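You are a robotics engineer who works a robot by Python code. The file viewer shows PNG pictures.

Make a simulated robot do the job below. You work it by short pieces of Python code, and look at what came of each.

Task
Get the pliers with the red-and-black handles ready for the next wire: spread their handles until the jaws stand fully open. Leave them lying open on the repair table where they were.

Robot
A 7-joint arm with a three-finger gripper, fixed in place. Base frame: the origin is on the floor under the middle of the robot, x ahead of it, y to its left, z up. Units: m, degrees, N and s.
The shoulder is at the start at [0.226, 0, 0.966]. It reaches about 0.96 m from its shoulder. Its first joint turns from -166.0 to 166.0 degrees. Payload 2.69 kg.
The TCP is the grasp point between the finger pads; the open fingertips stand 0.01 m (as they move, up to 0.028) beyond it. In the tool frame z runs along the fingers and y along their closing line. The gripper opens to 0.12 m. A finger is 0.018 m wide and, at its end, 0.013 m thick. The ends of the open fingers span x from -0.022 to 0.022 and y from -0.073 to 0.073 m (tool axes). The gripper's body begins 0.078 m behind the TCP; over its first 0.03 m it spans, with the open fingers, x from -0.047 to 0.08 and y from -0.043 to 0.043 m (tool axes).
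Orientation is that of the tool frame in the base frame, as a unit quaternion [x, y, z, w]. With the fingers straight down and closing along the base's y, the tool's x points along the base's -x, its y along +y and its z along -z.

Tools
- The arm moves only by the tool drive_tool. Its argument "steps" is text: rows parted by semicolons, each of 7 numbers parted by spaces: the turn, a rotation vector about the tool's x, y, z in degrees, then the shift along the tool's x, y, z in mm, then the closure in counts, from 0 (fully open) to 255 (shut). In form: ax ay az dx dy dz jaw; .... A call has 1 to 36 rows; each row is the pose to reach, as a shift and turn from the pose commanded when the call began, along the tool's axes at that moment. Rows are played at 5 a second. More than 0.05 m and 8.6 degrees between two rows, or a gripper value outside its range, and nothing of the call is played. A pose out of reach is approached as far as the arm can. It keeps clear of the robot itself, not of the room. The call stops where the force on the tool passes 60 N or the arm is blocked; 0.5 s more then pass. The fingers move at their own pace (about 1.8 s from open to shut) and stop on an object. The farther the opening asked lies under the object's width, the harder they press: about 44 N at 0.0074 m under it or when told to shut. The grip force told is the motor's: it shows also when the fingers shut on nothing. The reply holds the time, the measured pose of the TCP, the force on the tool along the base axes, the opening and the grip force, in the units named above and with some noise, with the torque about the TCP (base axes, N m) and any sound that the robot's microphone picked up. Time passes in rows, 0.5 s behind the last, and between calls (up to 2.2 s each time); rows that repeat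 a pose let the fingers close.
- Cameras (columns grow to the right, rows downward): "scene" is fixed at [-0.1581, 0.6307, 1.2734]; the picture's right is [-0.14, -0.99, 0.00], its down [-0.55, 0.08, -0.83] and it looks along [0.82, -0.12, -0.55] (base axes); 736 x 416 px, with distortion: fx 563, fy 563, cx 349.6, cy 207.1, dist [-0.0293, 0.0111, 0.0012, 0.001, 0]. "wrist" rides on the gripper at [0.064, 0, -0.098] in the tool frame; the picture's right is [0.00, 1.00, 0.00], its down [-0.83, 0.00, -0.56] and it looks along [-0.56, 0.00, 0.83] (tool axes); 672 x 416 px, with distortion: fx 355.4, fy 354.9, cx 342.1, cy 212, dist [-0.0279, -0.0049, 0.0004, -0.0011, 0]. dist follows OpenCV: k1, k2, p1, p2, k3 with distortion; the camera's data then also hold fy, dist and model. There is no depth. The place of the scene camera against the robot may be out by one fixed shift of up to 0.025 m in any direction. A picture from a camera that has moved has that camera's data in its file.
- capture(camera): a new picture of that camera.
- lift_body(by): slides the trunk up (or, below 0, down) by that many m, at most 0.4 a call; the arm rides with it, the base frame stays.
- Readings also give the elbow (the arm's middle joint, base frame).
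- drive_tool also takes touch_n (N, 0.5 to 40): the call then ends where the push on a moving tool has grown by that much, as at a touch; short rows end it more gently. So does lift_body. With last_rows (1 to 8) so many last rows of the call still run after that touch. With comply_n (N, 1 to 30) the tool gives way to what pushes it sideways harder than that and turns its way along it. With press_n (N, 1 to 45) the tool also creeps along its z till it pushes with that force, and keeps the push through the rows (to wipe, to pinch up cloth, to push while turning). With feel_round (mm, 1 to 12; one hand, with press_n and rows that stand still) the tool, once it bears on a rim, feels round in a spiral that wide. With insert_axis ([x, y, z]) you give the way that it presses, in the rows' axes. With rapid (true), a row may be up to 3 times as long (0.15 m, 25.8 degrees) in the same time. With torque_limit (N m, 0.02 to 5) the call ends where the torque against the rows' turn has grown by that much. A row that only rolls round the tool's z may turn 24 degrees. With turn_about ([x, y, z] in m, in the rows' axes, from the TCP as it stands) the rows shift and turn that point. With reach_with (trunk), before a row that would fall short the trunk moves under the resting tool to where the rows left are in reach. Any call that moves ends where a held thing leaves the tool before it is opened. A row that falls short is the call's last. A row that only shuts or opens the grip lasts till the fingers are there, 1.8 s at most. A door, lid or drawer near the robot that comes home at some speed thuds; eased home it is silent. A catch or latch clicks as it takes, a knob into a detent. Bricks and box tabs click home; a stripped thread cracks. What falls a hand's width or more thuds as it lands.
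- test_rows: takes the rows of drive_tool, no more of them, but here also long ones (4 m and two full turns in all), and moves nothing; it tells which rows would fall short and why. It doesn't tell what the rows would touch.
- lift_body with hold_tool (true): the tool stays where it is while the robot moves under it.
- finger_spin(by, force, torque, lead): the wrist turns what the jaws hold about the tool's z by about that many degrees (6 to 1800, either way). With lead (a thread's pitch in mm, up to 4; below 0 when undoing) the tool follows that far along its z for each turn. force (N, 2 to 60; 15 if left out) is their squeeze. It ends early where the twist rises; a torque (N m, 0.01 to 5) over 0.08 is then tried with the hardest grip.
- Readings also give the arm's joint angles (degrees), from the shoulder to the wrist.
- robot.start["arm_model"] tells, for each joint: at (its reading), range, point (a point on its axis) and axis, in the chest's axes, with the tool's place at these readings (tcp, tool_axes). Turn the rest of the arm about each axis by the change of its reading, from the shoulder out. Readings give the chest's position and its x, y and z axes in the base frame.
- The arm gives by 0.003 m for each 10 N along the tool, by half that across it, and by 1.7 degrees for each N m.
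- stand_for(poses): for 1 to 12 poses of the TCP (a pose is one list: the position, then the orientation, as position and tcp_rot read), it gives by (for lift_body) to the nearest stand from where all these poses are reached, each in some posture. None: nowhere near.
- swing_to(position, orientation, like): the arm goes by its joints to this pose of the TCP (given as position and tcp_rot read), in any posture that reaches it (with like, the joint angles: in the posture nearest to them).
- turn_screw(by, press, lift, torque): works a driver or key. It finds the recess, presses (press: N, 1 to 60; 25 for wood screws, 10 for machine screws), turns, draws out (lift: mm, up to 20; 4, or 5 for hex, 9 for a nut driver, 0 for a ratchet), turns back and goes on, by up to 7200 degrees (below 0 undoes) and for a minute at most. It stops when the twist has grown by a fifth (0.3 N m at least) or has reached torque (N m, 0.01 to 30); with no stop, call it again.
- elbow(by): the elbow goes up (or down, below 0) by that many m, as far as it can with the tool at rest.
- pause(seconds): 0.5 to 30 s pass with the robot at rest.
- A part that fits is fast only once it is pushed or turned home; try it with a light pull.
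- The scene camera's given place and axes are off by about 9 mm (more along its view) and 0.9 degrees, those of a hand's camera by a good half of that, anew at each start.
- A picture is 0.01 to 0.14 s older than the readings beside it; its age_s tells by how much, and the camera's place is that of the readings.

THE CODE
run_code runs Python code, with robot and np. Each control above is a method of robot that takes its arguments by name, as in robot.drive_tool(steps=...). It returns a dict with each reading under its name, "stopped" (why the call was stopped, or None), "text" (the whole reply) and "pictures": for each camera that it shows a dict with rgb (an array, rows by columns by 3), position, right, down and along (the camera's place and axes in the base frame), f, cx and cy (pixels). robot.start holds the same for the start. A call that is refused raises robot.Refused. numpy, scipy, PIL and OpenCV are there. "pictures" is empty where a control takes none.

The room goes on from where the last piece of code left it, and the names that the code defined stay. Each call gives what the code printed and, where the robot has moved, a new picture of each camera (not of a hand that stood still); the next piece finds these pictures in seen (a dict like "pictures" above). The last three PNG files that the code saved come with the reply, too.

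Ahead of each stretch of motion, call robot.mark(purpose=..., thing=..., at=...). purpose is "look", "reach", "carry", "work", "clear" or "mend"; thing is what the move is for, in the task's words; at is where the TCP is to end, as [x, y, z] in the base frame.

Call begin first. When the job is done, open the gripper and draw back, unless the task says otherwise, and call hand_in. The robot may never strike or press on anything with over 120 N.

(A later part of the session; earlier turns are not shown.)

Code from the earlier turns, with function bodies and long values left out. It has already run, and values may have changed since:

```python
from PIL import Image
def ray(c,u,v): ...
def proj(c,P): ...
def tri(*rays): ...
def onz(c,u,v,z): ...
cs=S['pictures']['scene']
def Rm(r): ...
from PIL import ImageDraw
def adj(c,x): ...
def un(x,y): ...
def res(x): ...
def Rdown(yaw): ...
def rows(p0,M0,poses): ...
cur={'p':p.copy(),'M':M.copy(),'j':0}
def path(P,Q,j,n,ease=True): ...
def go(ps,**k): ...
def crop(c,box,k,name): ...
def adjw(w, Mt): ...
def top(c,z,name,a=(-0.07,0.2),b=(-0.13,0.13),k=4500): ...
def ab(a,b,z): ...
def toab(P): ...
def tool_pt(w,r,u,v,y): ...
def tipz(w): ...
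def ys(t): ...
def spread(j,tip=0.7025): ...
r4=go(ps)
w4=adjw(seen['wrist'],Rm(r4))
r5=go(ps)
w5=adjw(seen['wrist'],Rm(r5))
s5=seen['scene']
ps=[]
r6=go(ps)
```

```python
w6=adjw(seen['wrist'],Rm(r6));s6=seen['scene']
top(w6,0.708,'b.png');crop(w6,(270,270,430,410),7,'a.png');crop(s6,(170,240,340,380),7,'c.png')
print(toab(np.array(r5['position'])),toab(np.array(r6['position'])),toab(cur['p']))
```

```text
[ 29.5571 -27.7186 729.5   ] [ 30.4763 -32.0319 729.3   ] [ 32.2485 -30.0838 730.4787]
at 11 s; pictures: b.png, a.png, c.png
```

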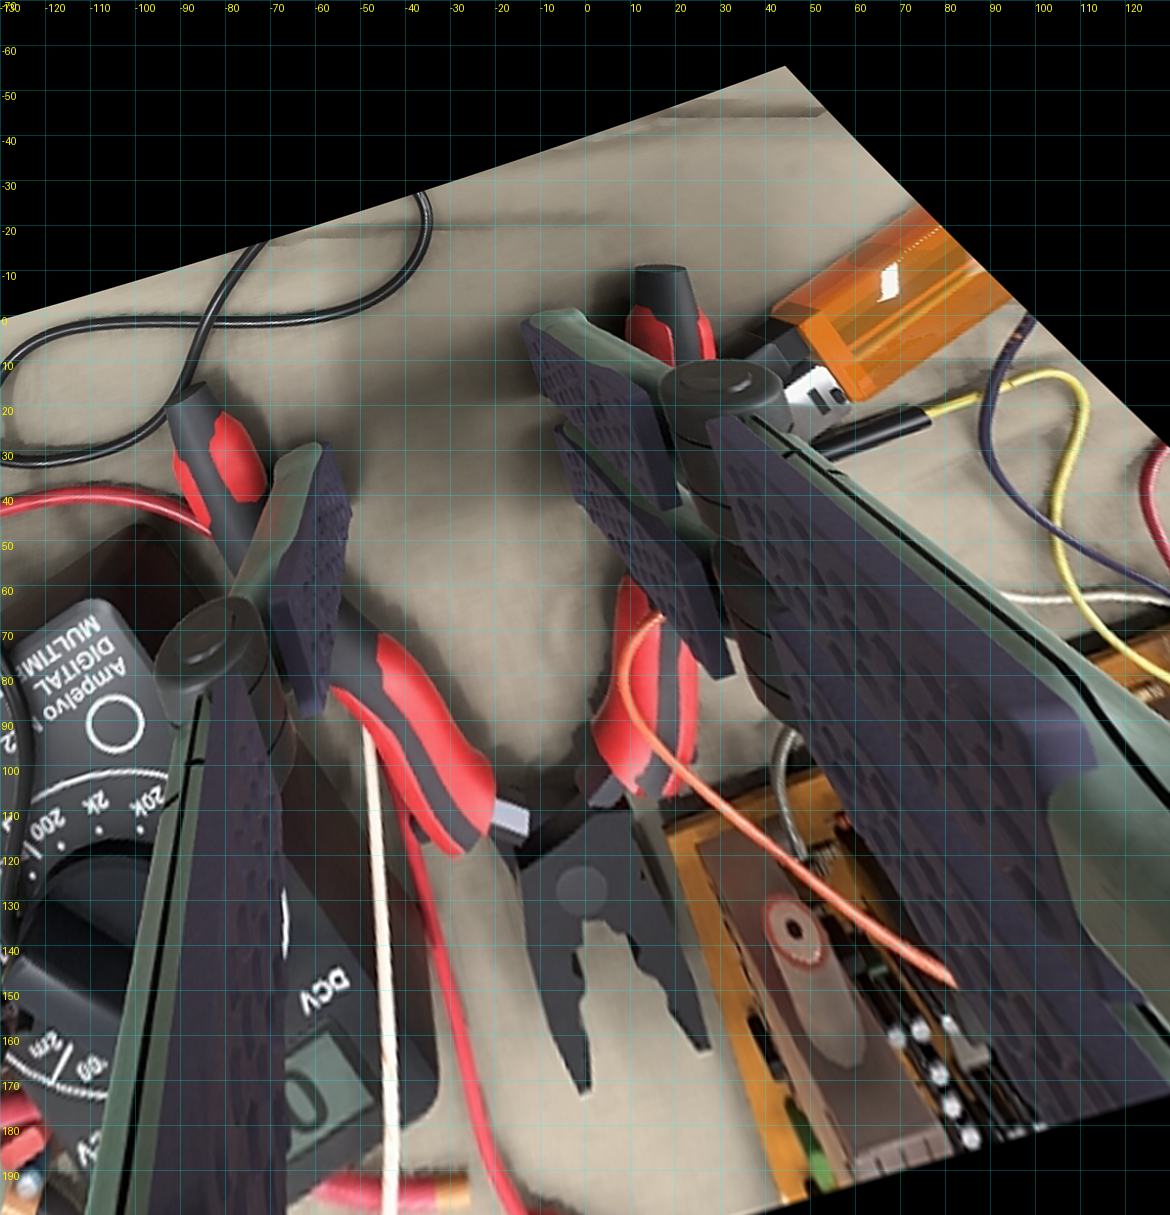

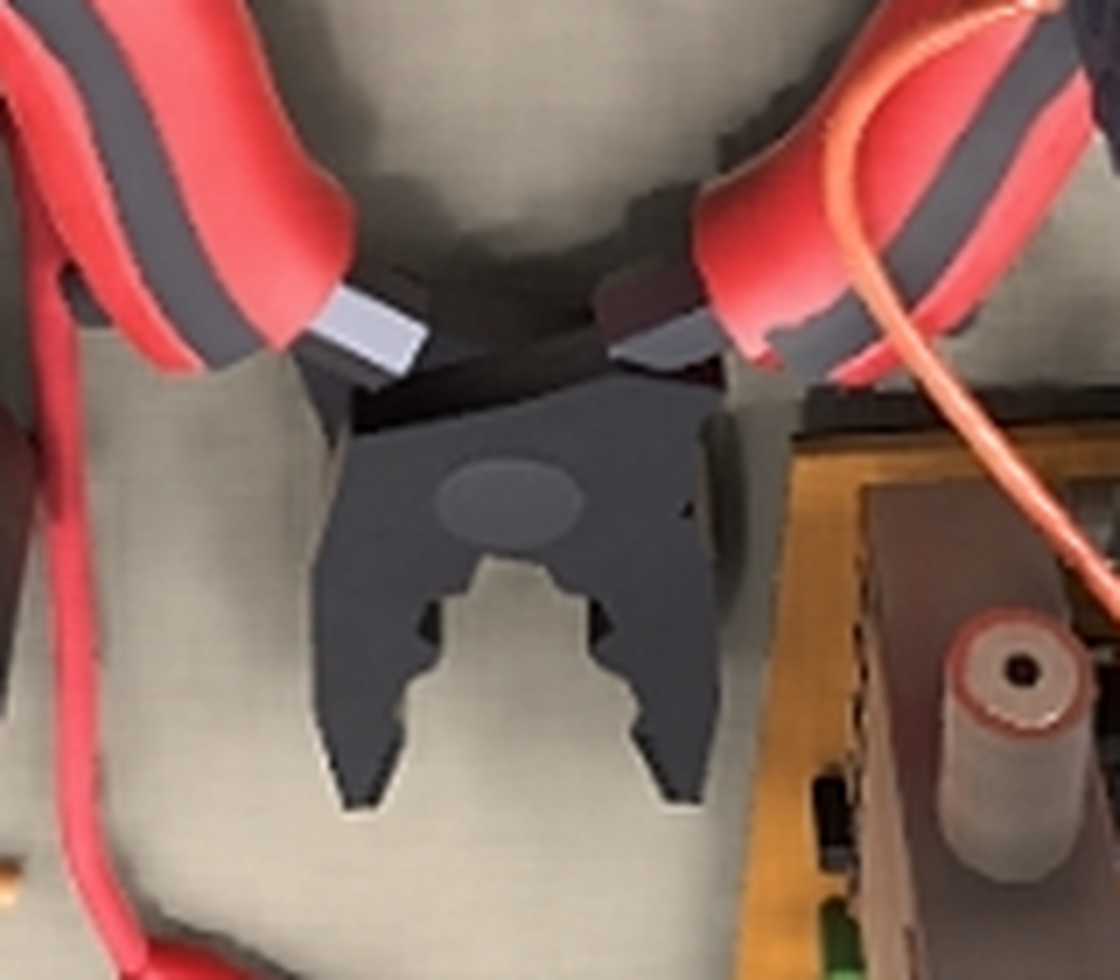

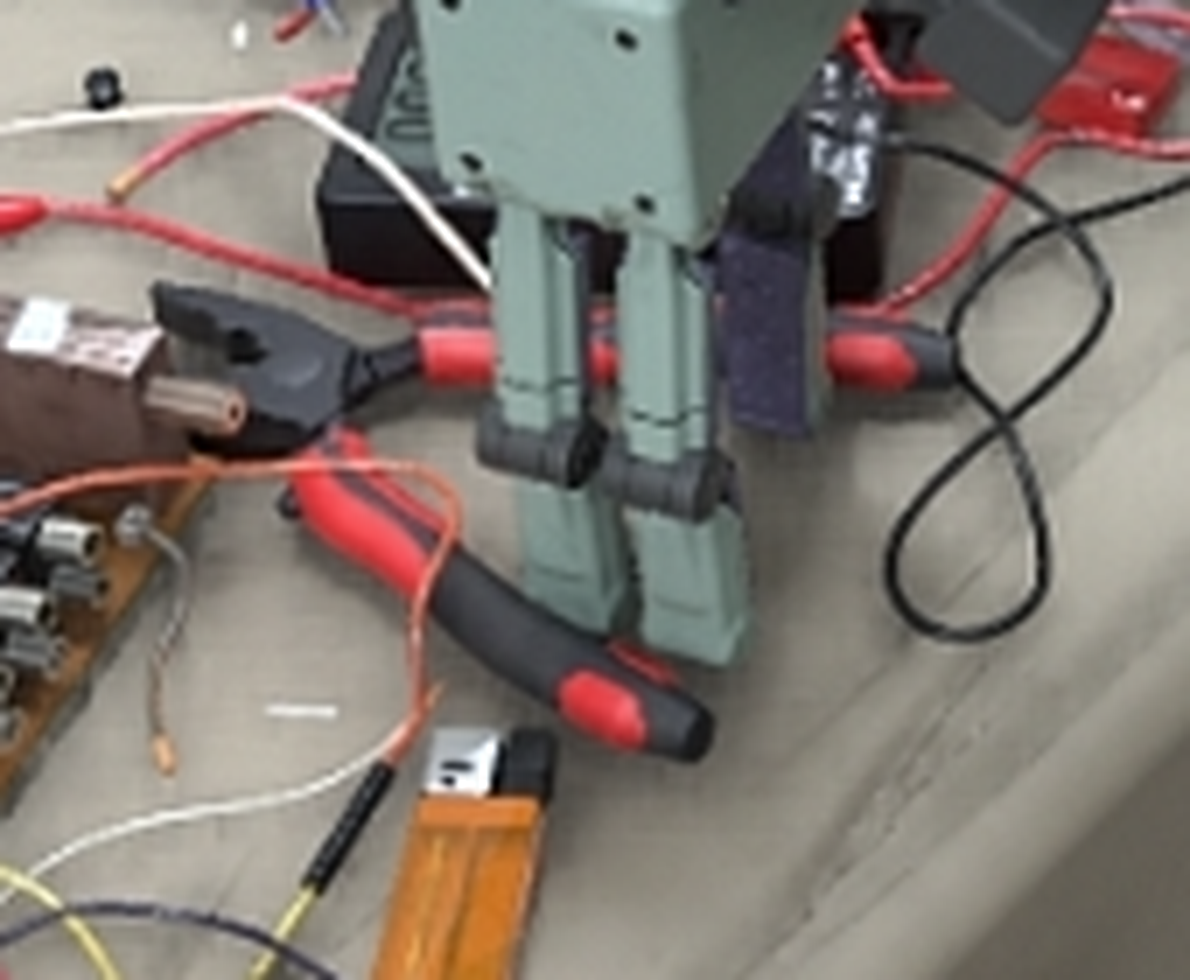

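```python
ims=[Image.fromarray(w['rgb']).crop((160,70,560,300)).resize((1400,805),Image.LANCZOS) for w in (w5,w6)]
for im,w,r,n in zip(ims,(w5,w6),(r5,r6),('a.png','b.png')):
    d=ImageDraw.Draw(im);h=r['width']/2;z=tipz(r['width']*1000)
    for q in [(0.022,h,z),(-0.022,h,z),(0.009,-h,z),(-0.009,-h,z),(0.022,h,z-0.04),(0.009,-h,z-0.04)]:
        u,v=proj(w,np.array(r['position'])+Rm(r)@np.array(q))[0];x,y=(u+.5-160)*3.5,(v+.5-70)*3.5
        d.ellipse((x-3,y-3,x+3,y+3),fill='yellow')
    im.save(n)
```

```text
at 11 s; pictures: a.png, b.png
```

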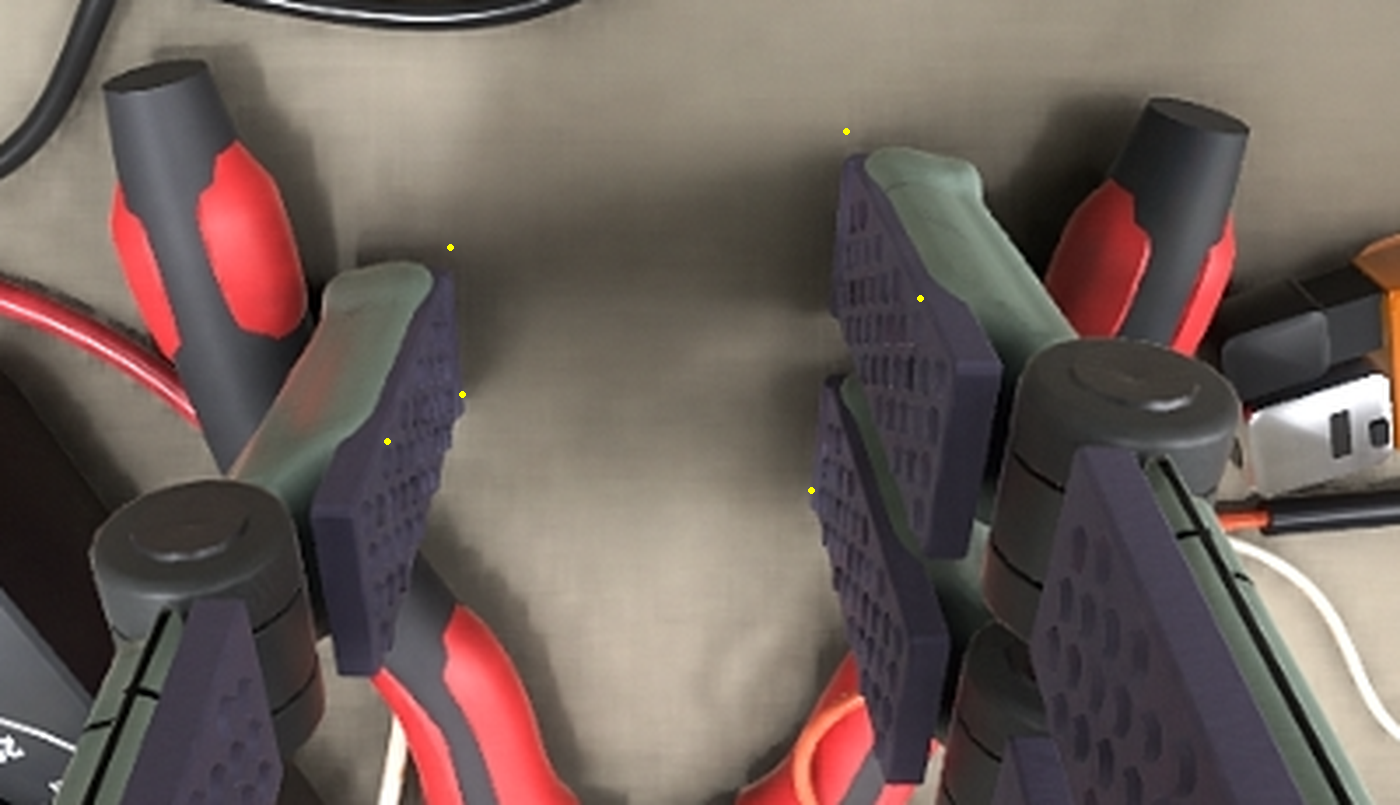

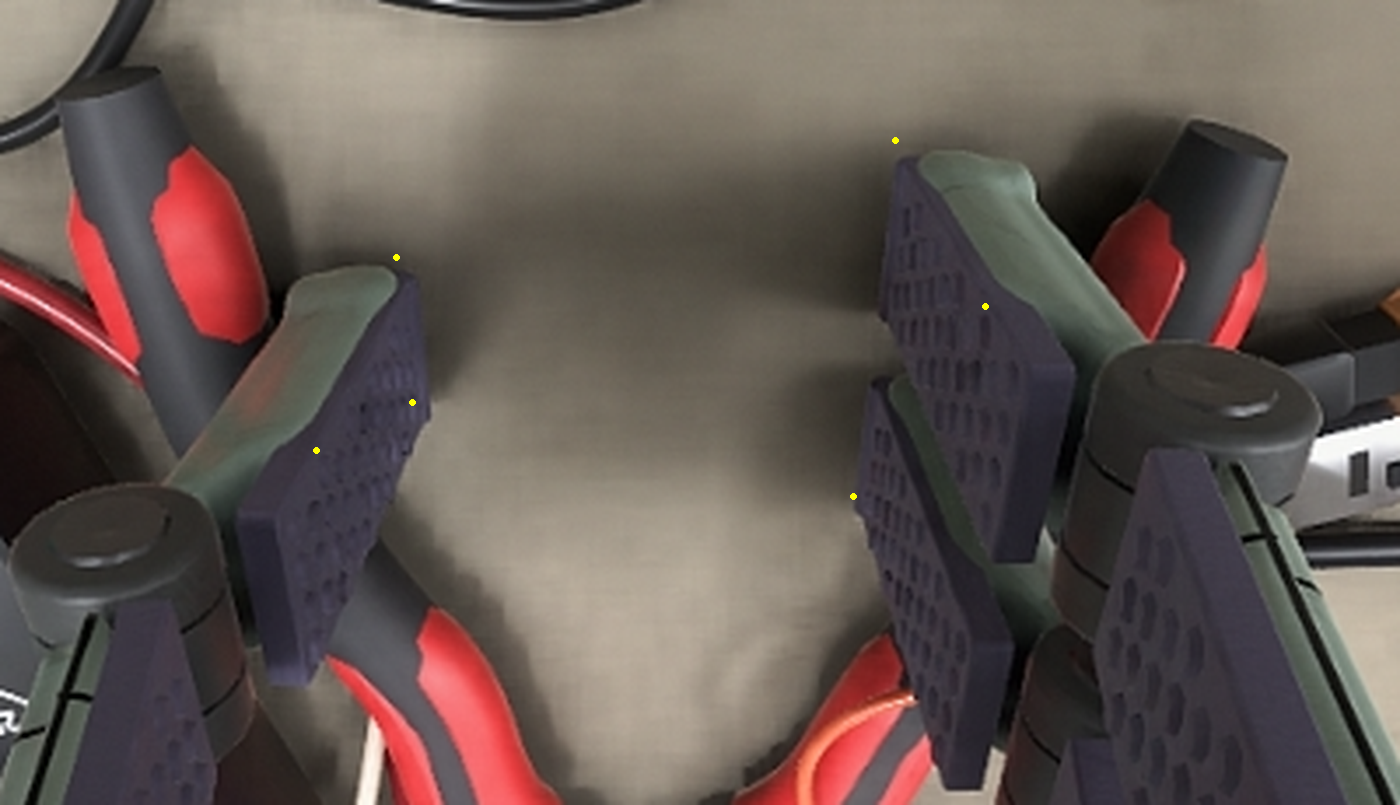

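```python
robot.mark(purpose='work',thing='handles of the pliers',at=[float(v) for v in cur['p']])
r7=go([(cur['p'],cur['M'],135),(cur['p'],cur['M'],127)]);print('asked',(255-127)*120/255)
```

```text
clock: 12.4
position: [0.4126, 0.6595, 0.7279]
tcp_rot: [-0.518, 0.855, 0.001, -0.002]
contact_force: [-0.3, -0.6, -1.7]
mean force: [-0.29, 0.39, -0.73]
wrist_torque: [-0.02, 0.0, -0.01]
width: 0.0599
finger_force: 0.1
joint angles: [-49.8, 88.9, -87.8, 48.7, 87.9, -90.9, 36.0]
elbow: [0.4321, 0.2968, 0.9619]
joints allow a turn about the tool's z of: [130.0, -200.0]
trunk travel left (down, up): [-0.542, 0.071]
chest position: [0.1258, -0.0007, 0.9642]
chest axes: [[1.0, 0.0, 0.0], [0.0, 1.0, -0.0001], [0.0, 0.0001, 1.0]]
asked 60.23529411764706
at 12 s; pictures: scene, wrist
```

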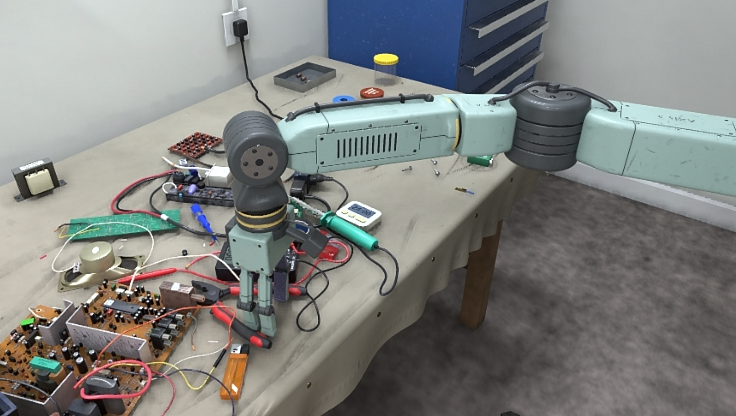

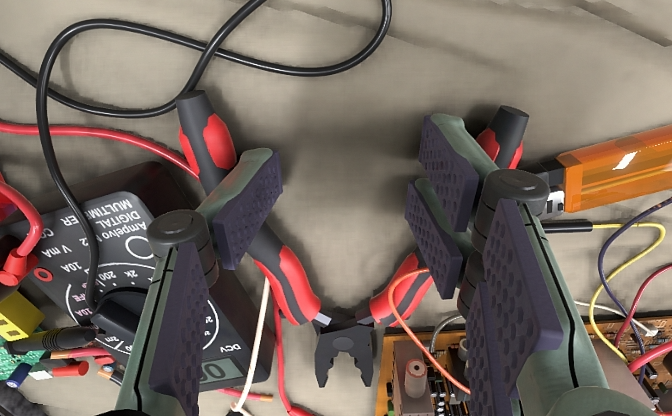

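```python
w7=adjw(seen['wrist'],Rm(r7));s7=seen['scene']
for w,r,n in ((w4,r4,'c.png'),(w7,r7,'a.png')):
    im=Image.fromarray(w['rgb']).crop((160,70,560,300)).resize((1400,805),Image.LANCZOS)
    d=ImageDraw.Draw(im);h=r['width']/2;z=tipz(r['width']*1000)
    for q in [(0.022,h,z),(-0.022,h,z),(0.009,-h,z),(-0.009,-h,z)]:
        u,v=proj(w,np.array(r['position'])+Rm(r)@np.array(q))[0];x,y=(u+.5-160)*3.5,(v+.5-70)*3.5
        d.ellipse((x-3,y-3,x+3,y+3),fill='yellow')
    im.save(n)
im=Image.new('RGB',(1500,600))
for i,w in enumerate((w5,w6,w7)):im.paste(Image.fromarray(w['rgb']).crop((295,280,395,400)).resize((500,600),Image.LANCZOS),(500*i,0))
im.save('b.png')
```

```text
at 12 s; pictures: c.png, a.png, b.png
```

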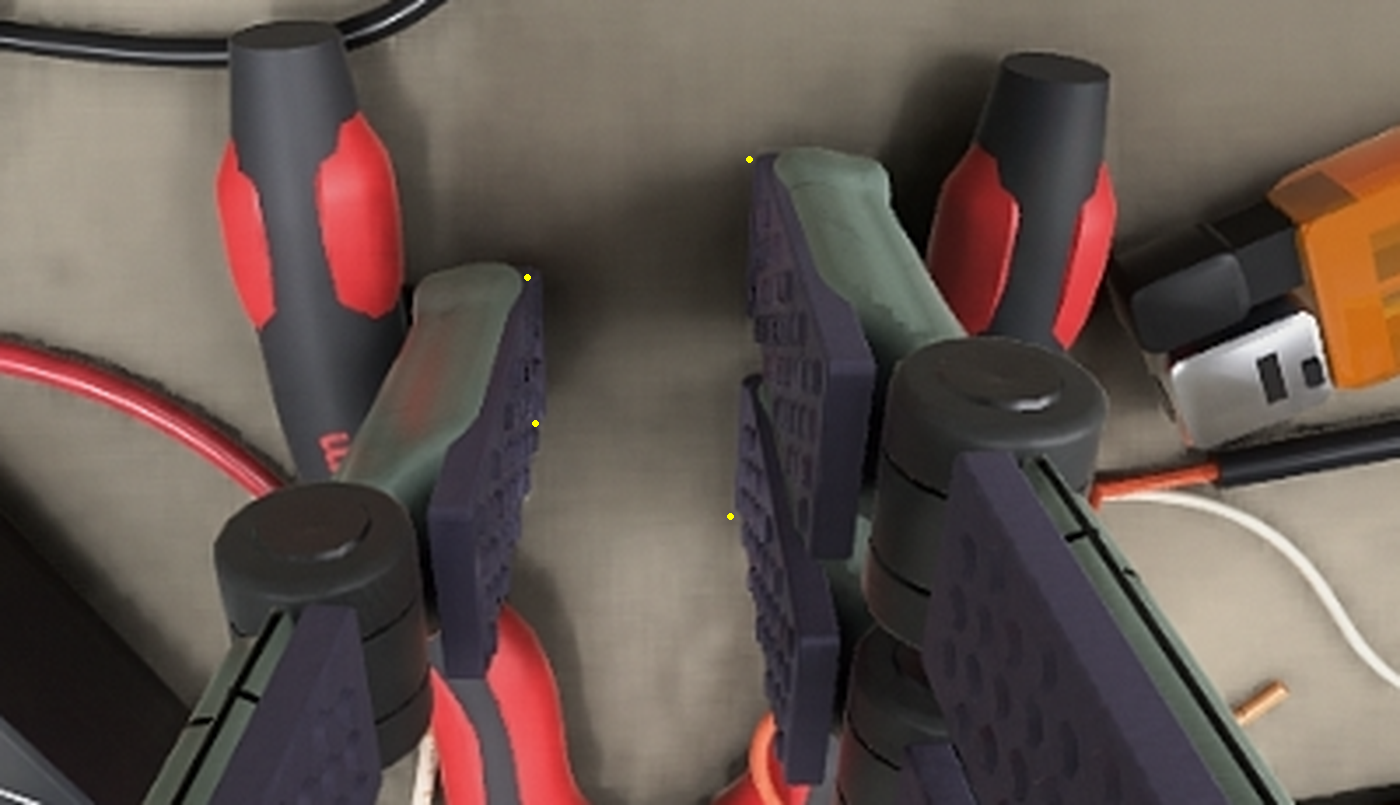

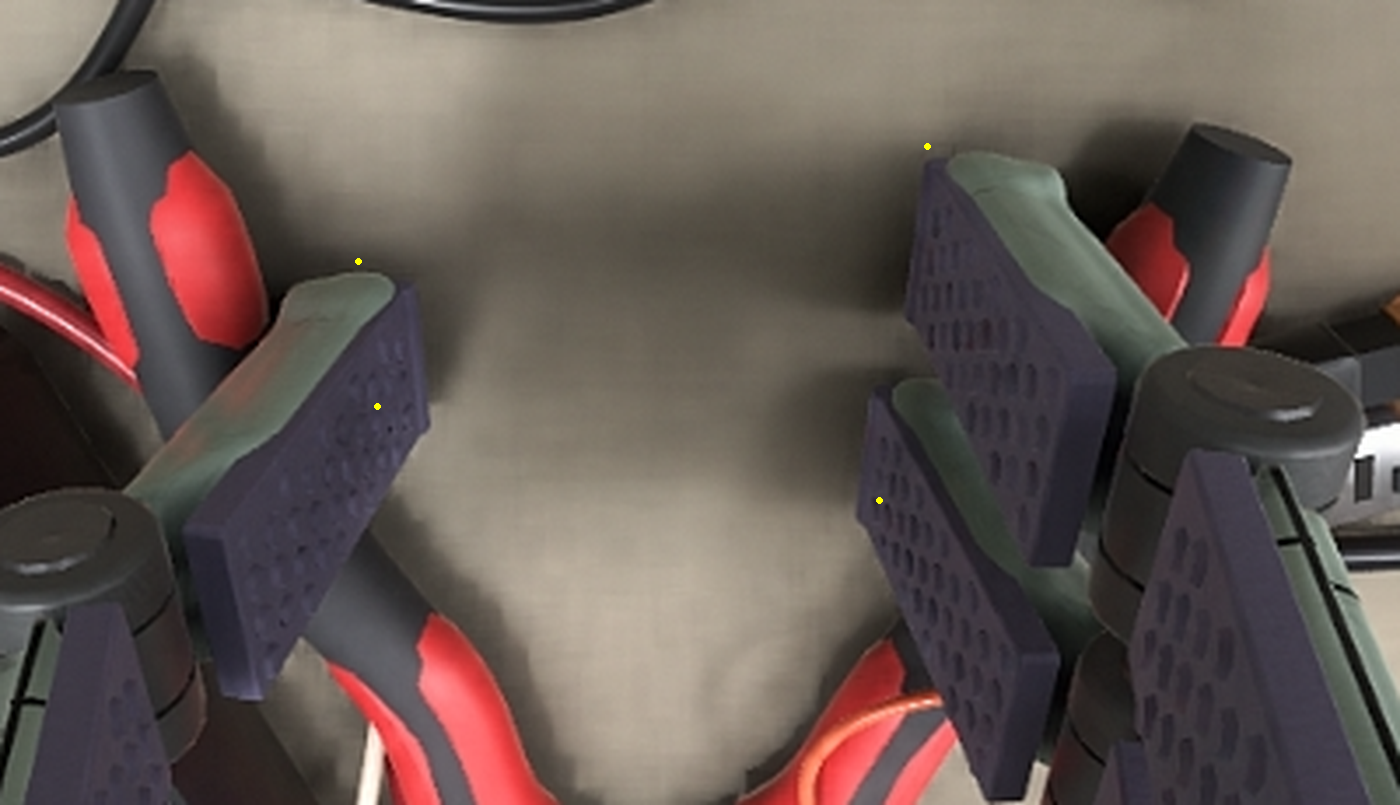

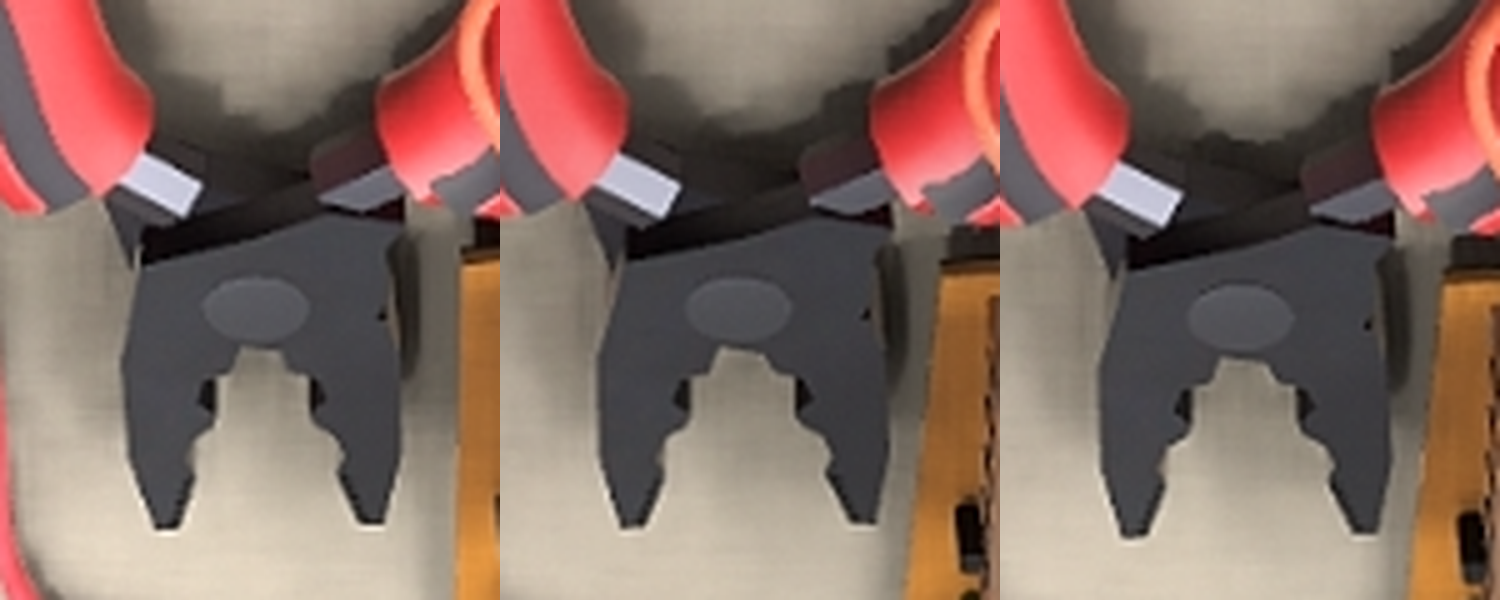

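```python
P0=cur['p'].copy();Q=cur['M'];back=Q[:,0]
seq=[(0,0,152),(0,0,177),(0.002,0,182),(0.009,0,182),(0.022,0.001,182),(0.040,0.003,182),(0.060,0.007,156),(0.080,0.012,130),(0.098,0.018,104),(0.113,0.023,78),(0.124,0.027,52),(0.130,0.029,26),(0.132,0.03,0)]
ps=[(P0+np.array([0,0,z])+back*b,Q,j) for z,b,j in seq]
robot.mark(purpose='clear',thing='pliers with the red-and-black handles',at=[float(v) for v in ps[-1][0]])
r8=go(ps)
```

```text
clock: 16.0
position: [0.3984, 0.6319, 0.8622]
tcp_rot: [-0.519, 0.855, 0.0, 0.0]
contact_force: [-0.2, 0.6, -0.9]
wrist_torque: [0.0, 0.03, -0.02]
width: 0.1199
finger_force: 0.0
joint angles: [-46.4, 99.3, -83.2, 55.8, 94.0, -100.8, 40.7]
elbow: [0.4457, 0.2817, 1.028]
joints allow a turn about the tool's z of: [130.0, -210.0]
trunk travel left (down, up): [-0.542, 0.071]
chest position: [0.1258, -0.0007, 0.9644]
chest axes: [[1.0, 0.0, 0.0], [0.0, 1.0, -0.0001], [0.0, 0.0001, 1.0]]
at 16 s; pictures: scene, wrist
```

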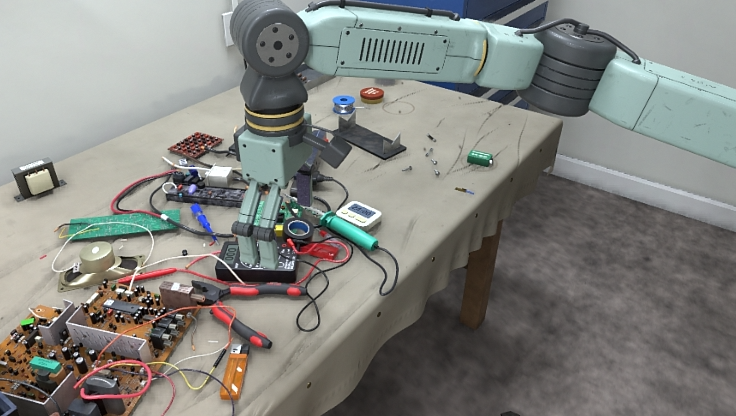

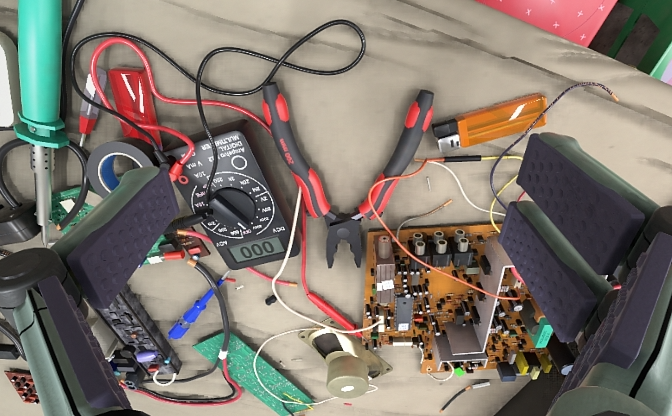

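```python
w8=adjw(seen['wrist'],Rm(r8));s8=seen['scene']
top(w8,0.708,'a.png',a=(-0.07,0.26),b=(-0.2,0.13),k=3600)
im=Image.new('RGB',(1400,1440))
for i,s in enumerate((cs,s8)):im.paste(Image.fromarray(s['rgb']).crop((40,225,390,405)).resize((1400,720),Image.LANCZOS),(0,720*i))
im.save('b.png')
print(np.linalg.norm(onz(w7,190,94,.708)-onz(w7,514.5,111,.708)),np.linalg.norm(onz(w8,268.5,85,.708)-onz(w8,427,91.5,.708)))
```

```text
0.10873573959027262 0.10987865105437639
at 16 s; pictures: a.png, b.png
```

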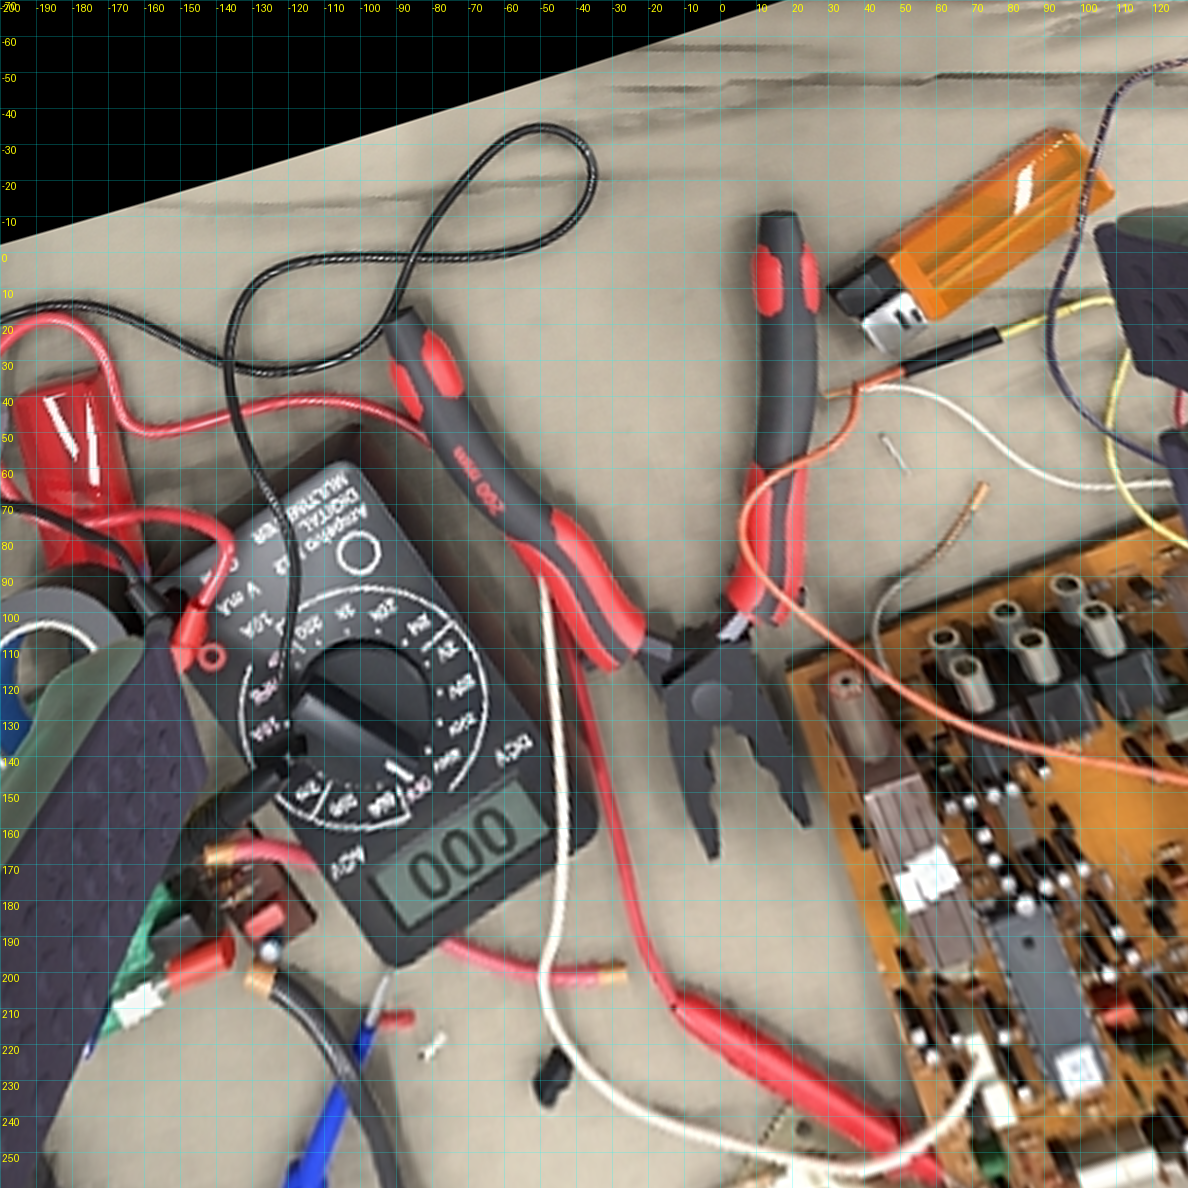

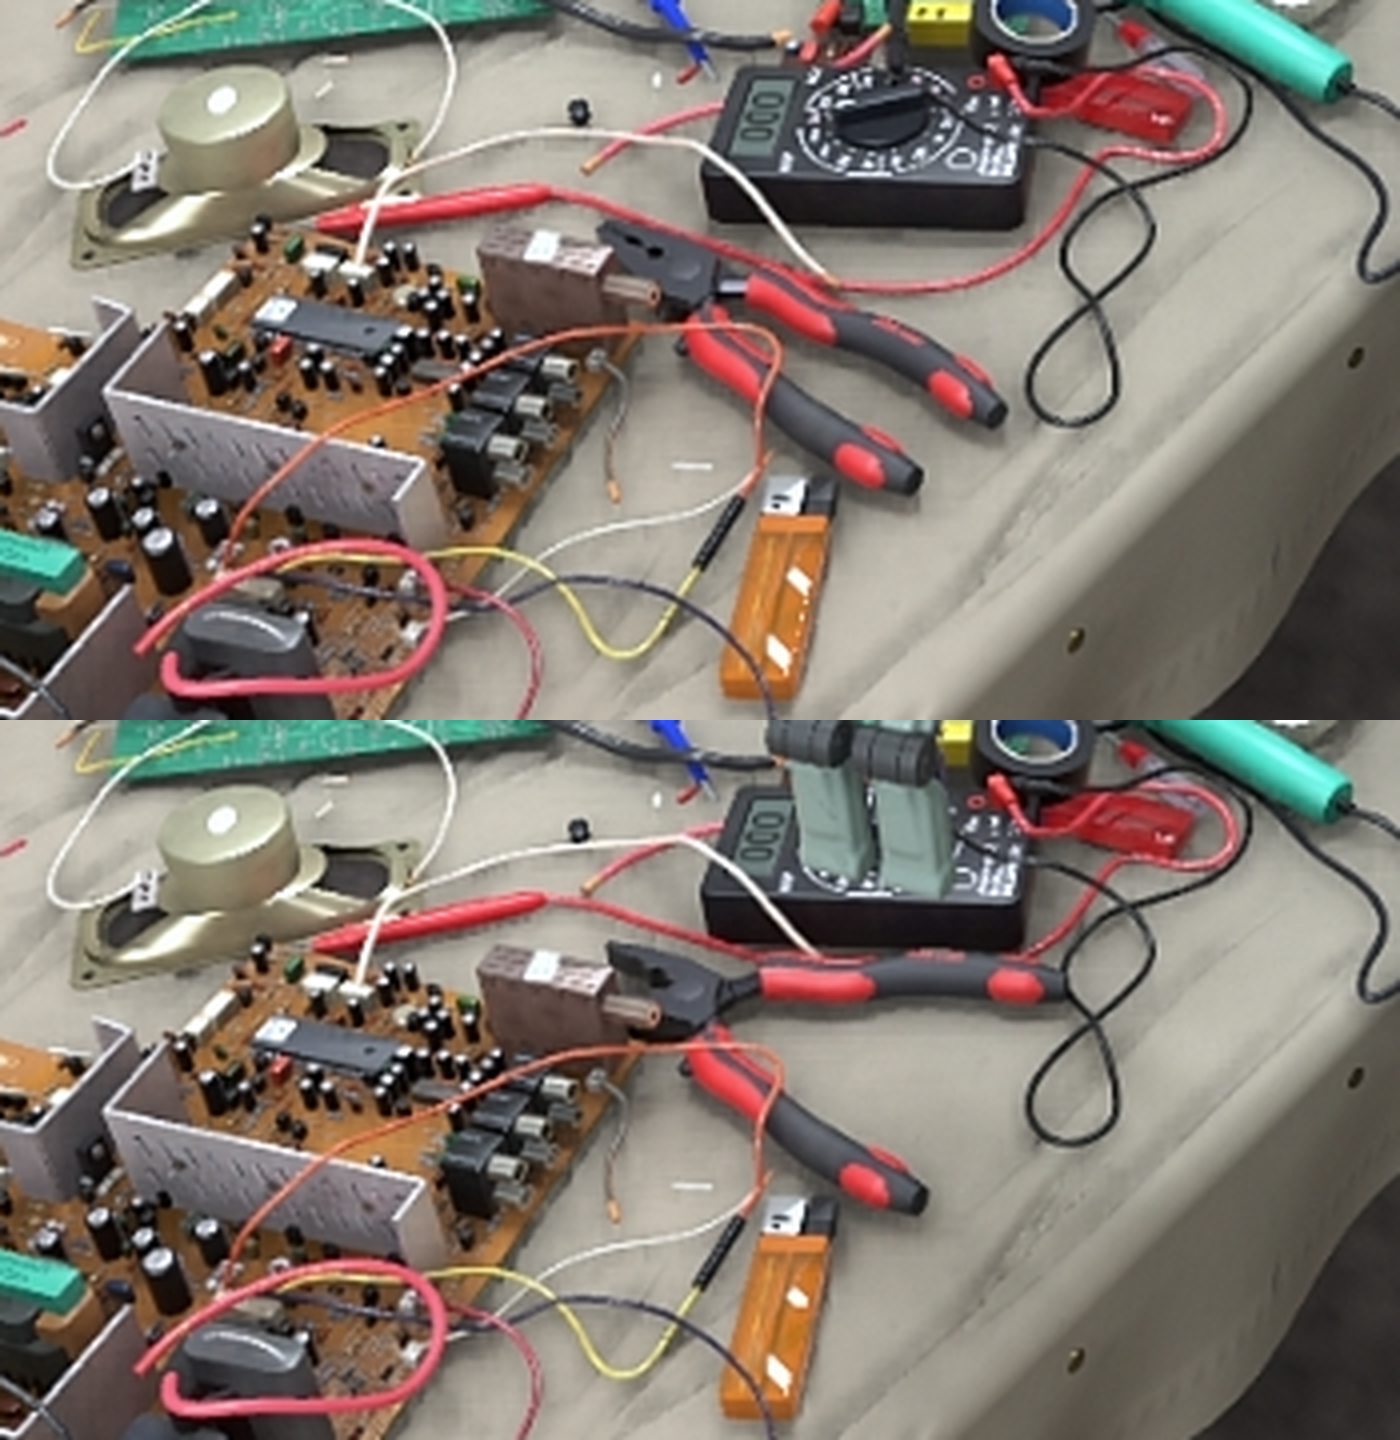

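Request:
hand_in()

```text
Handed in.
```

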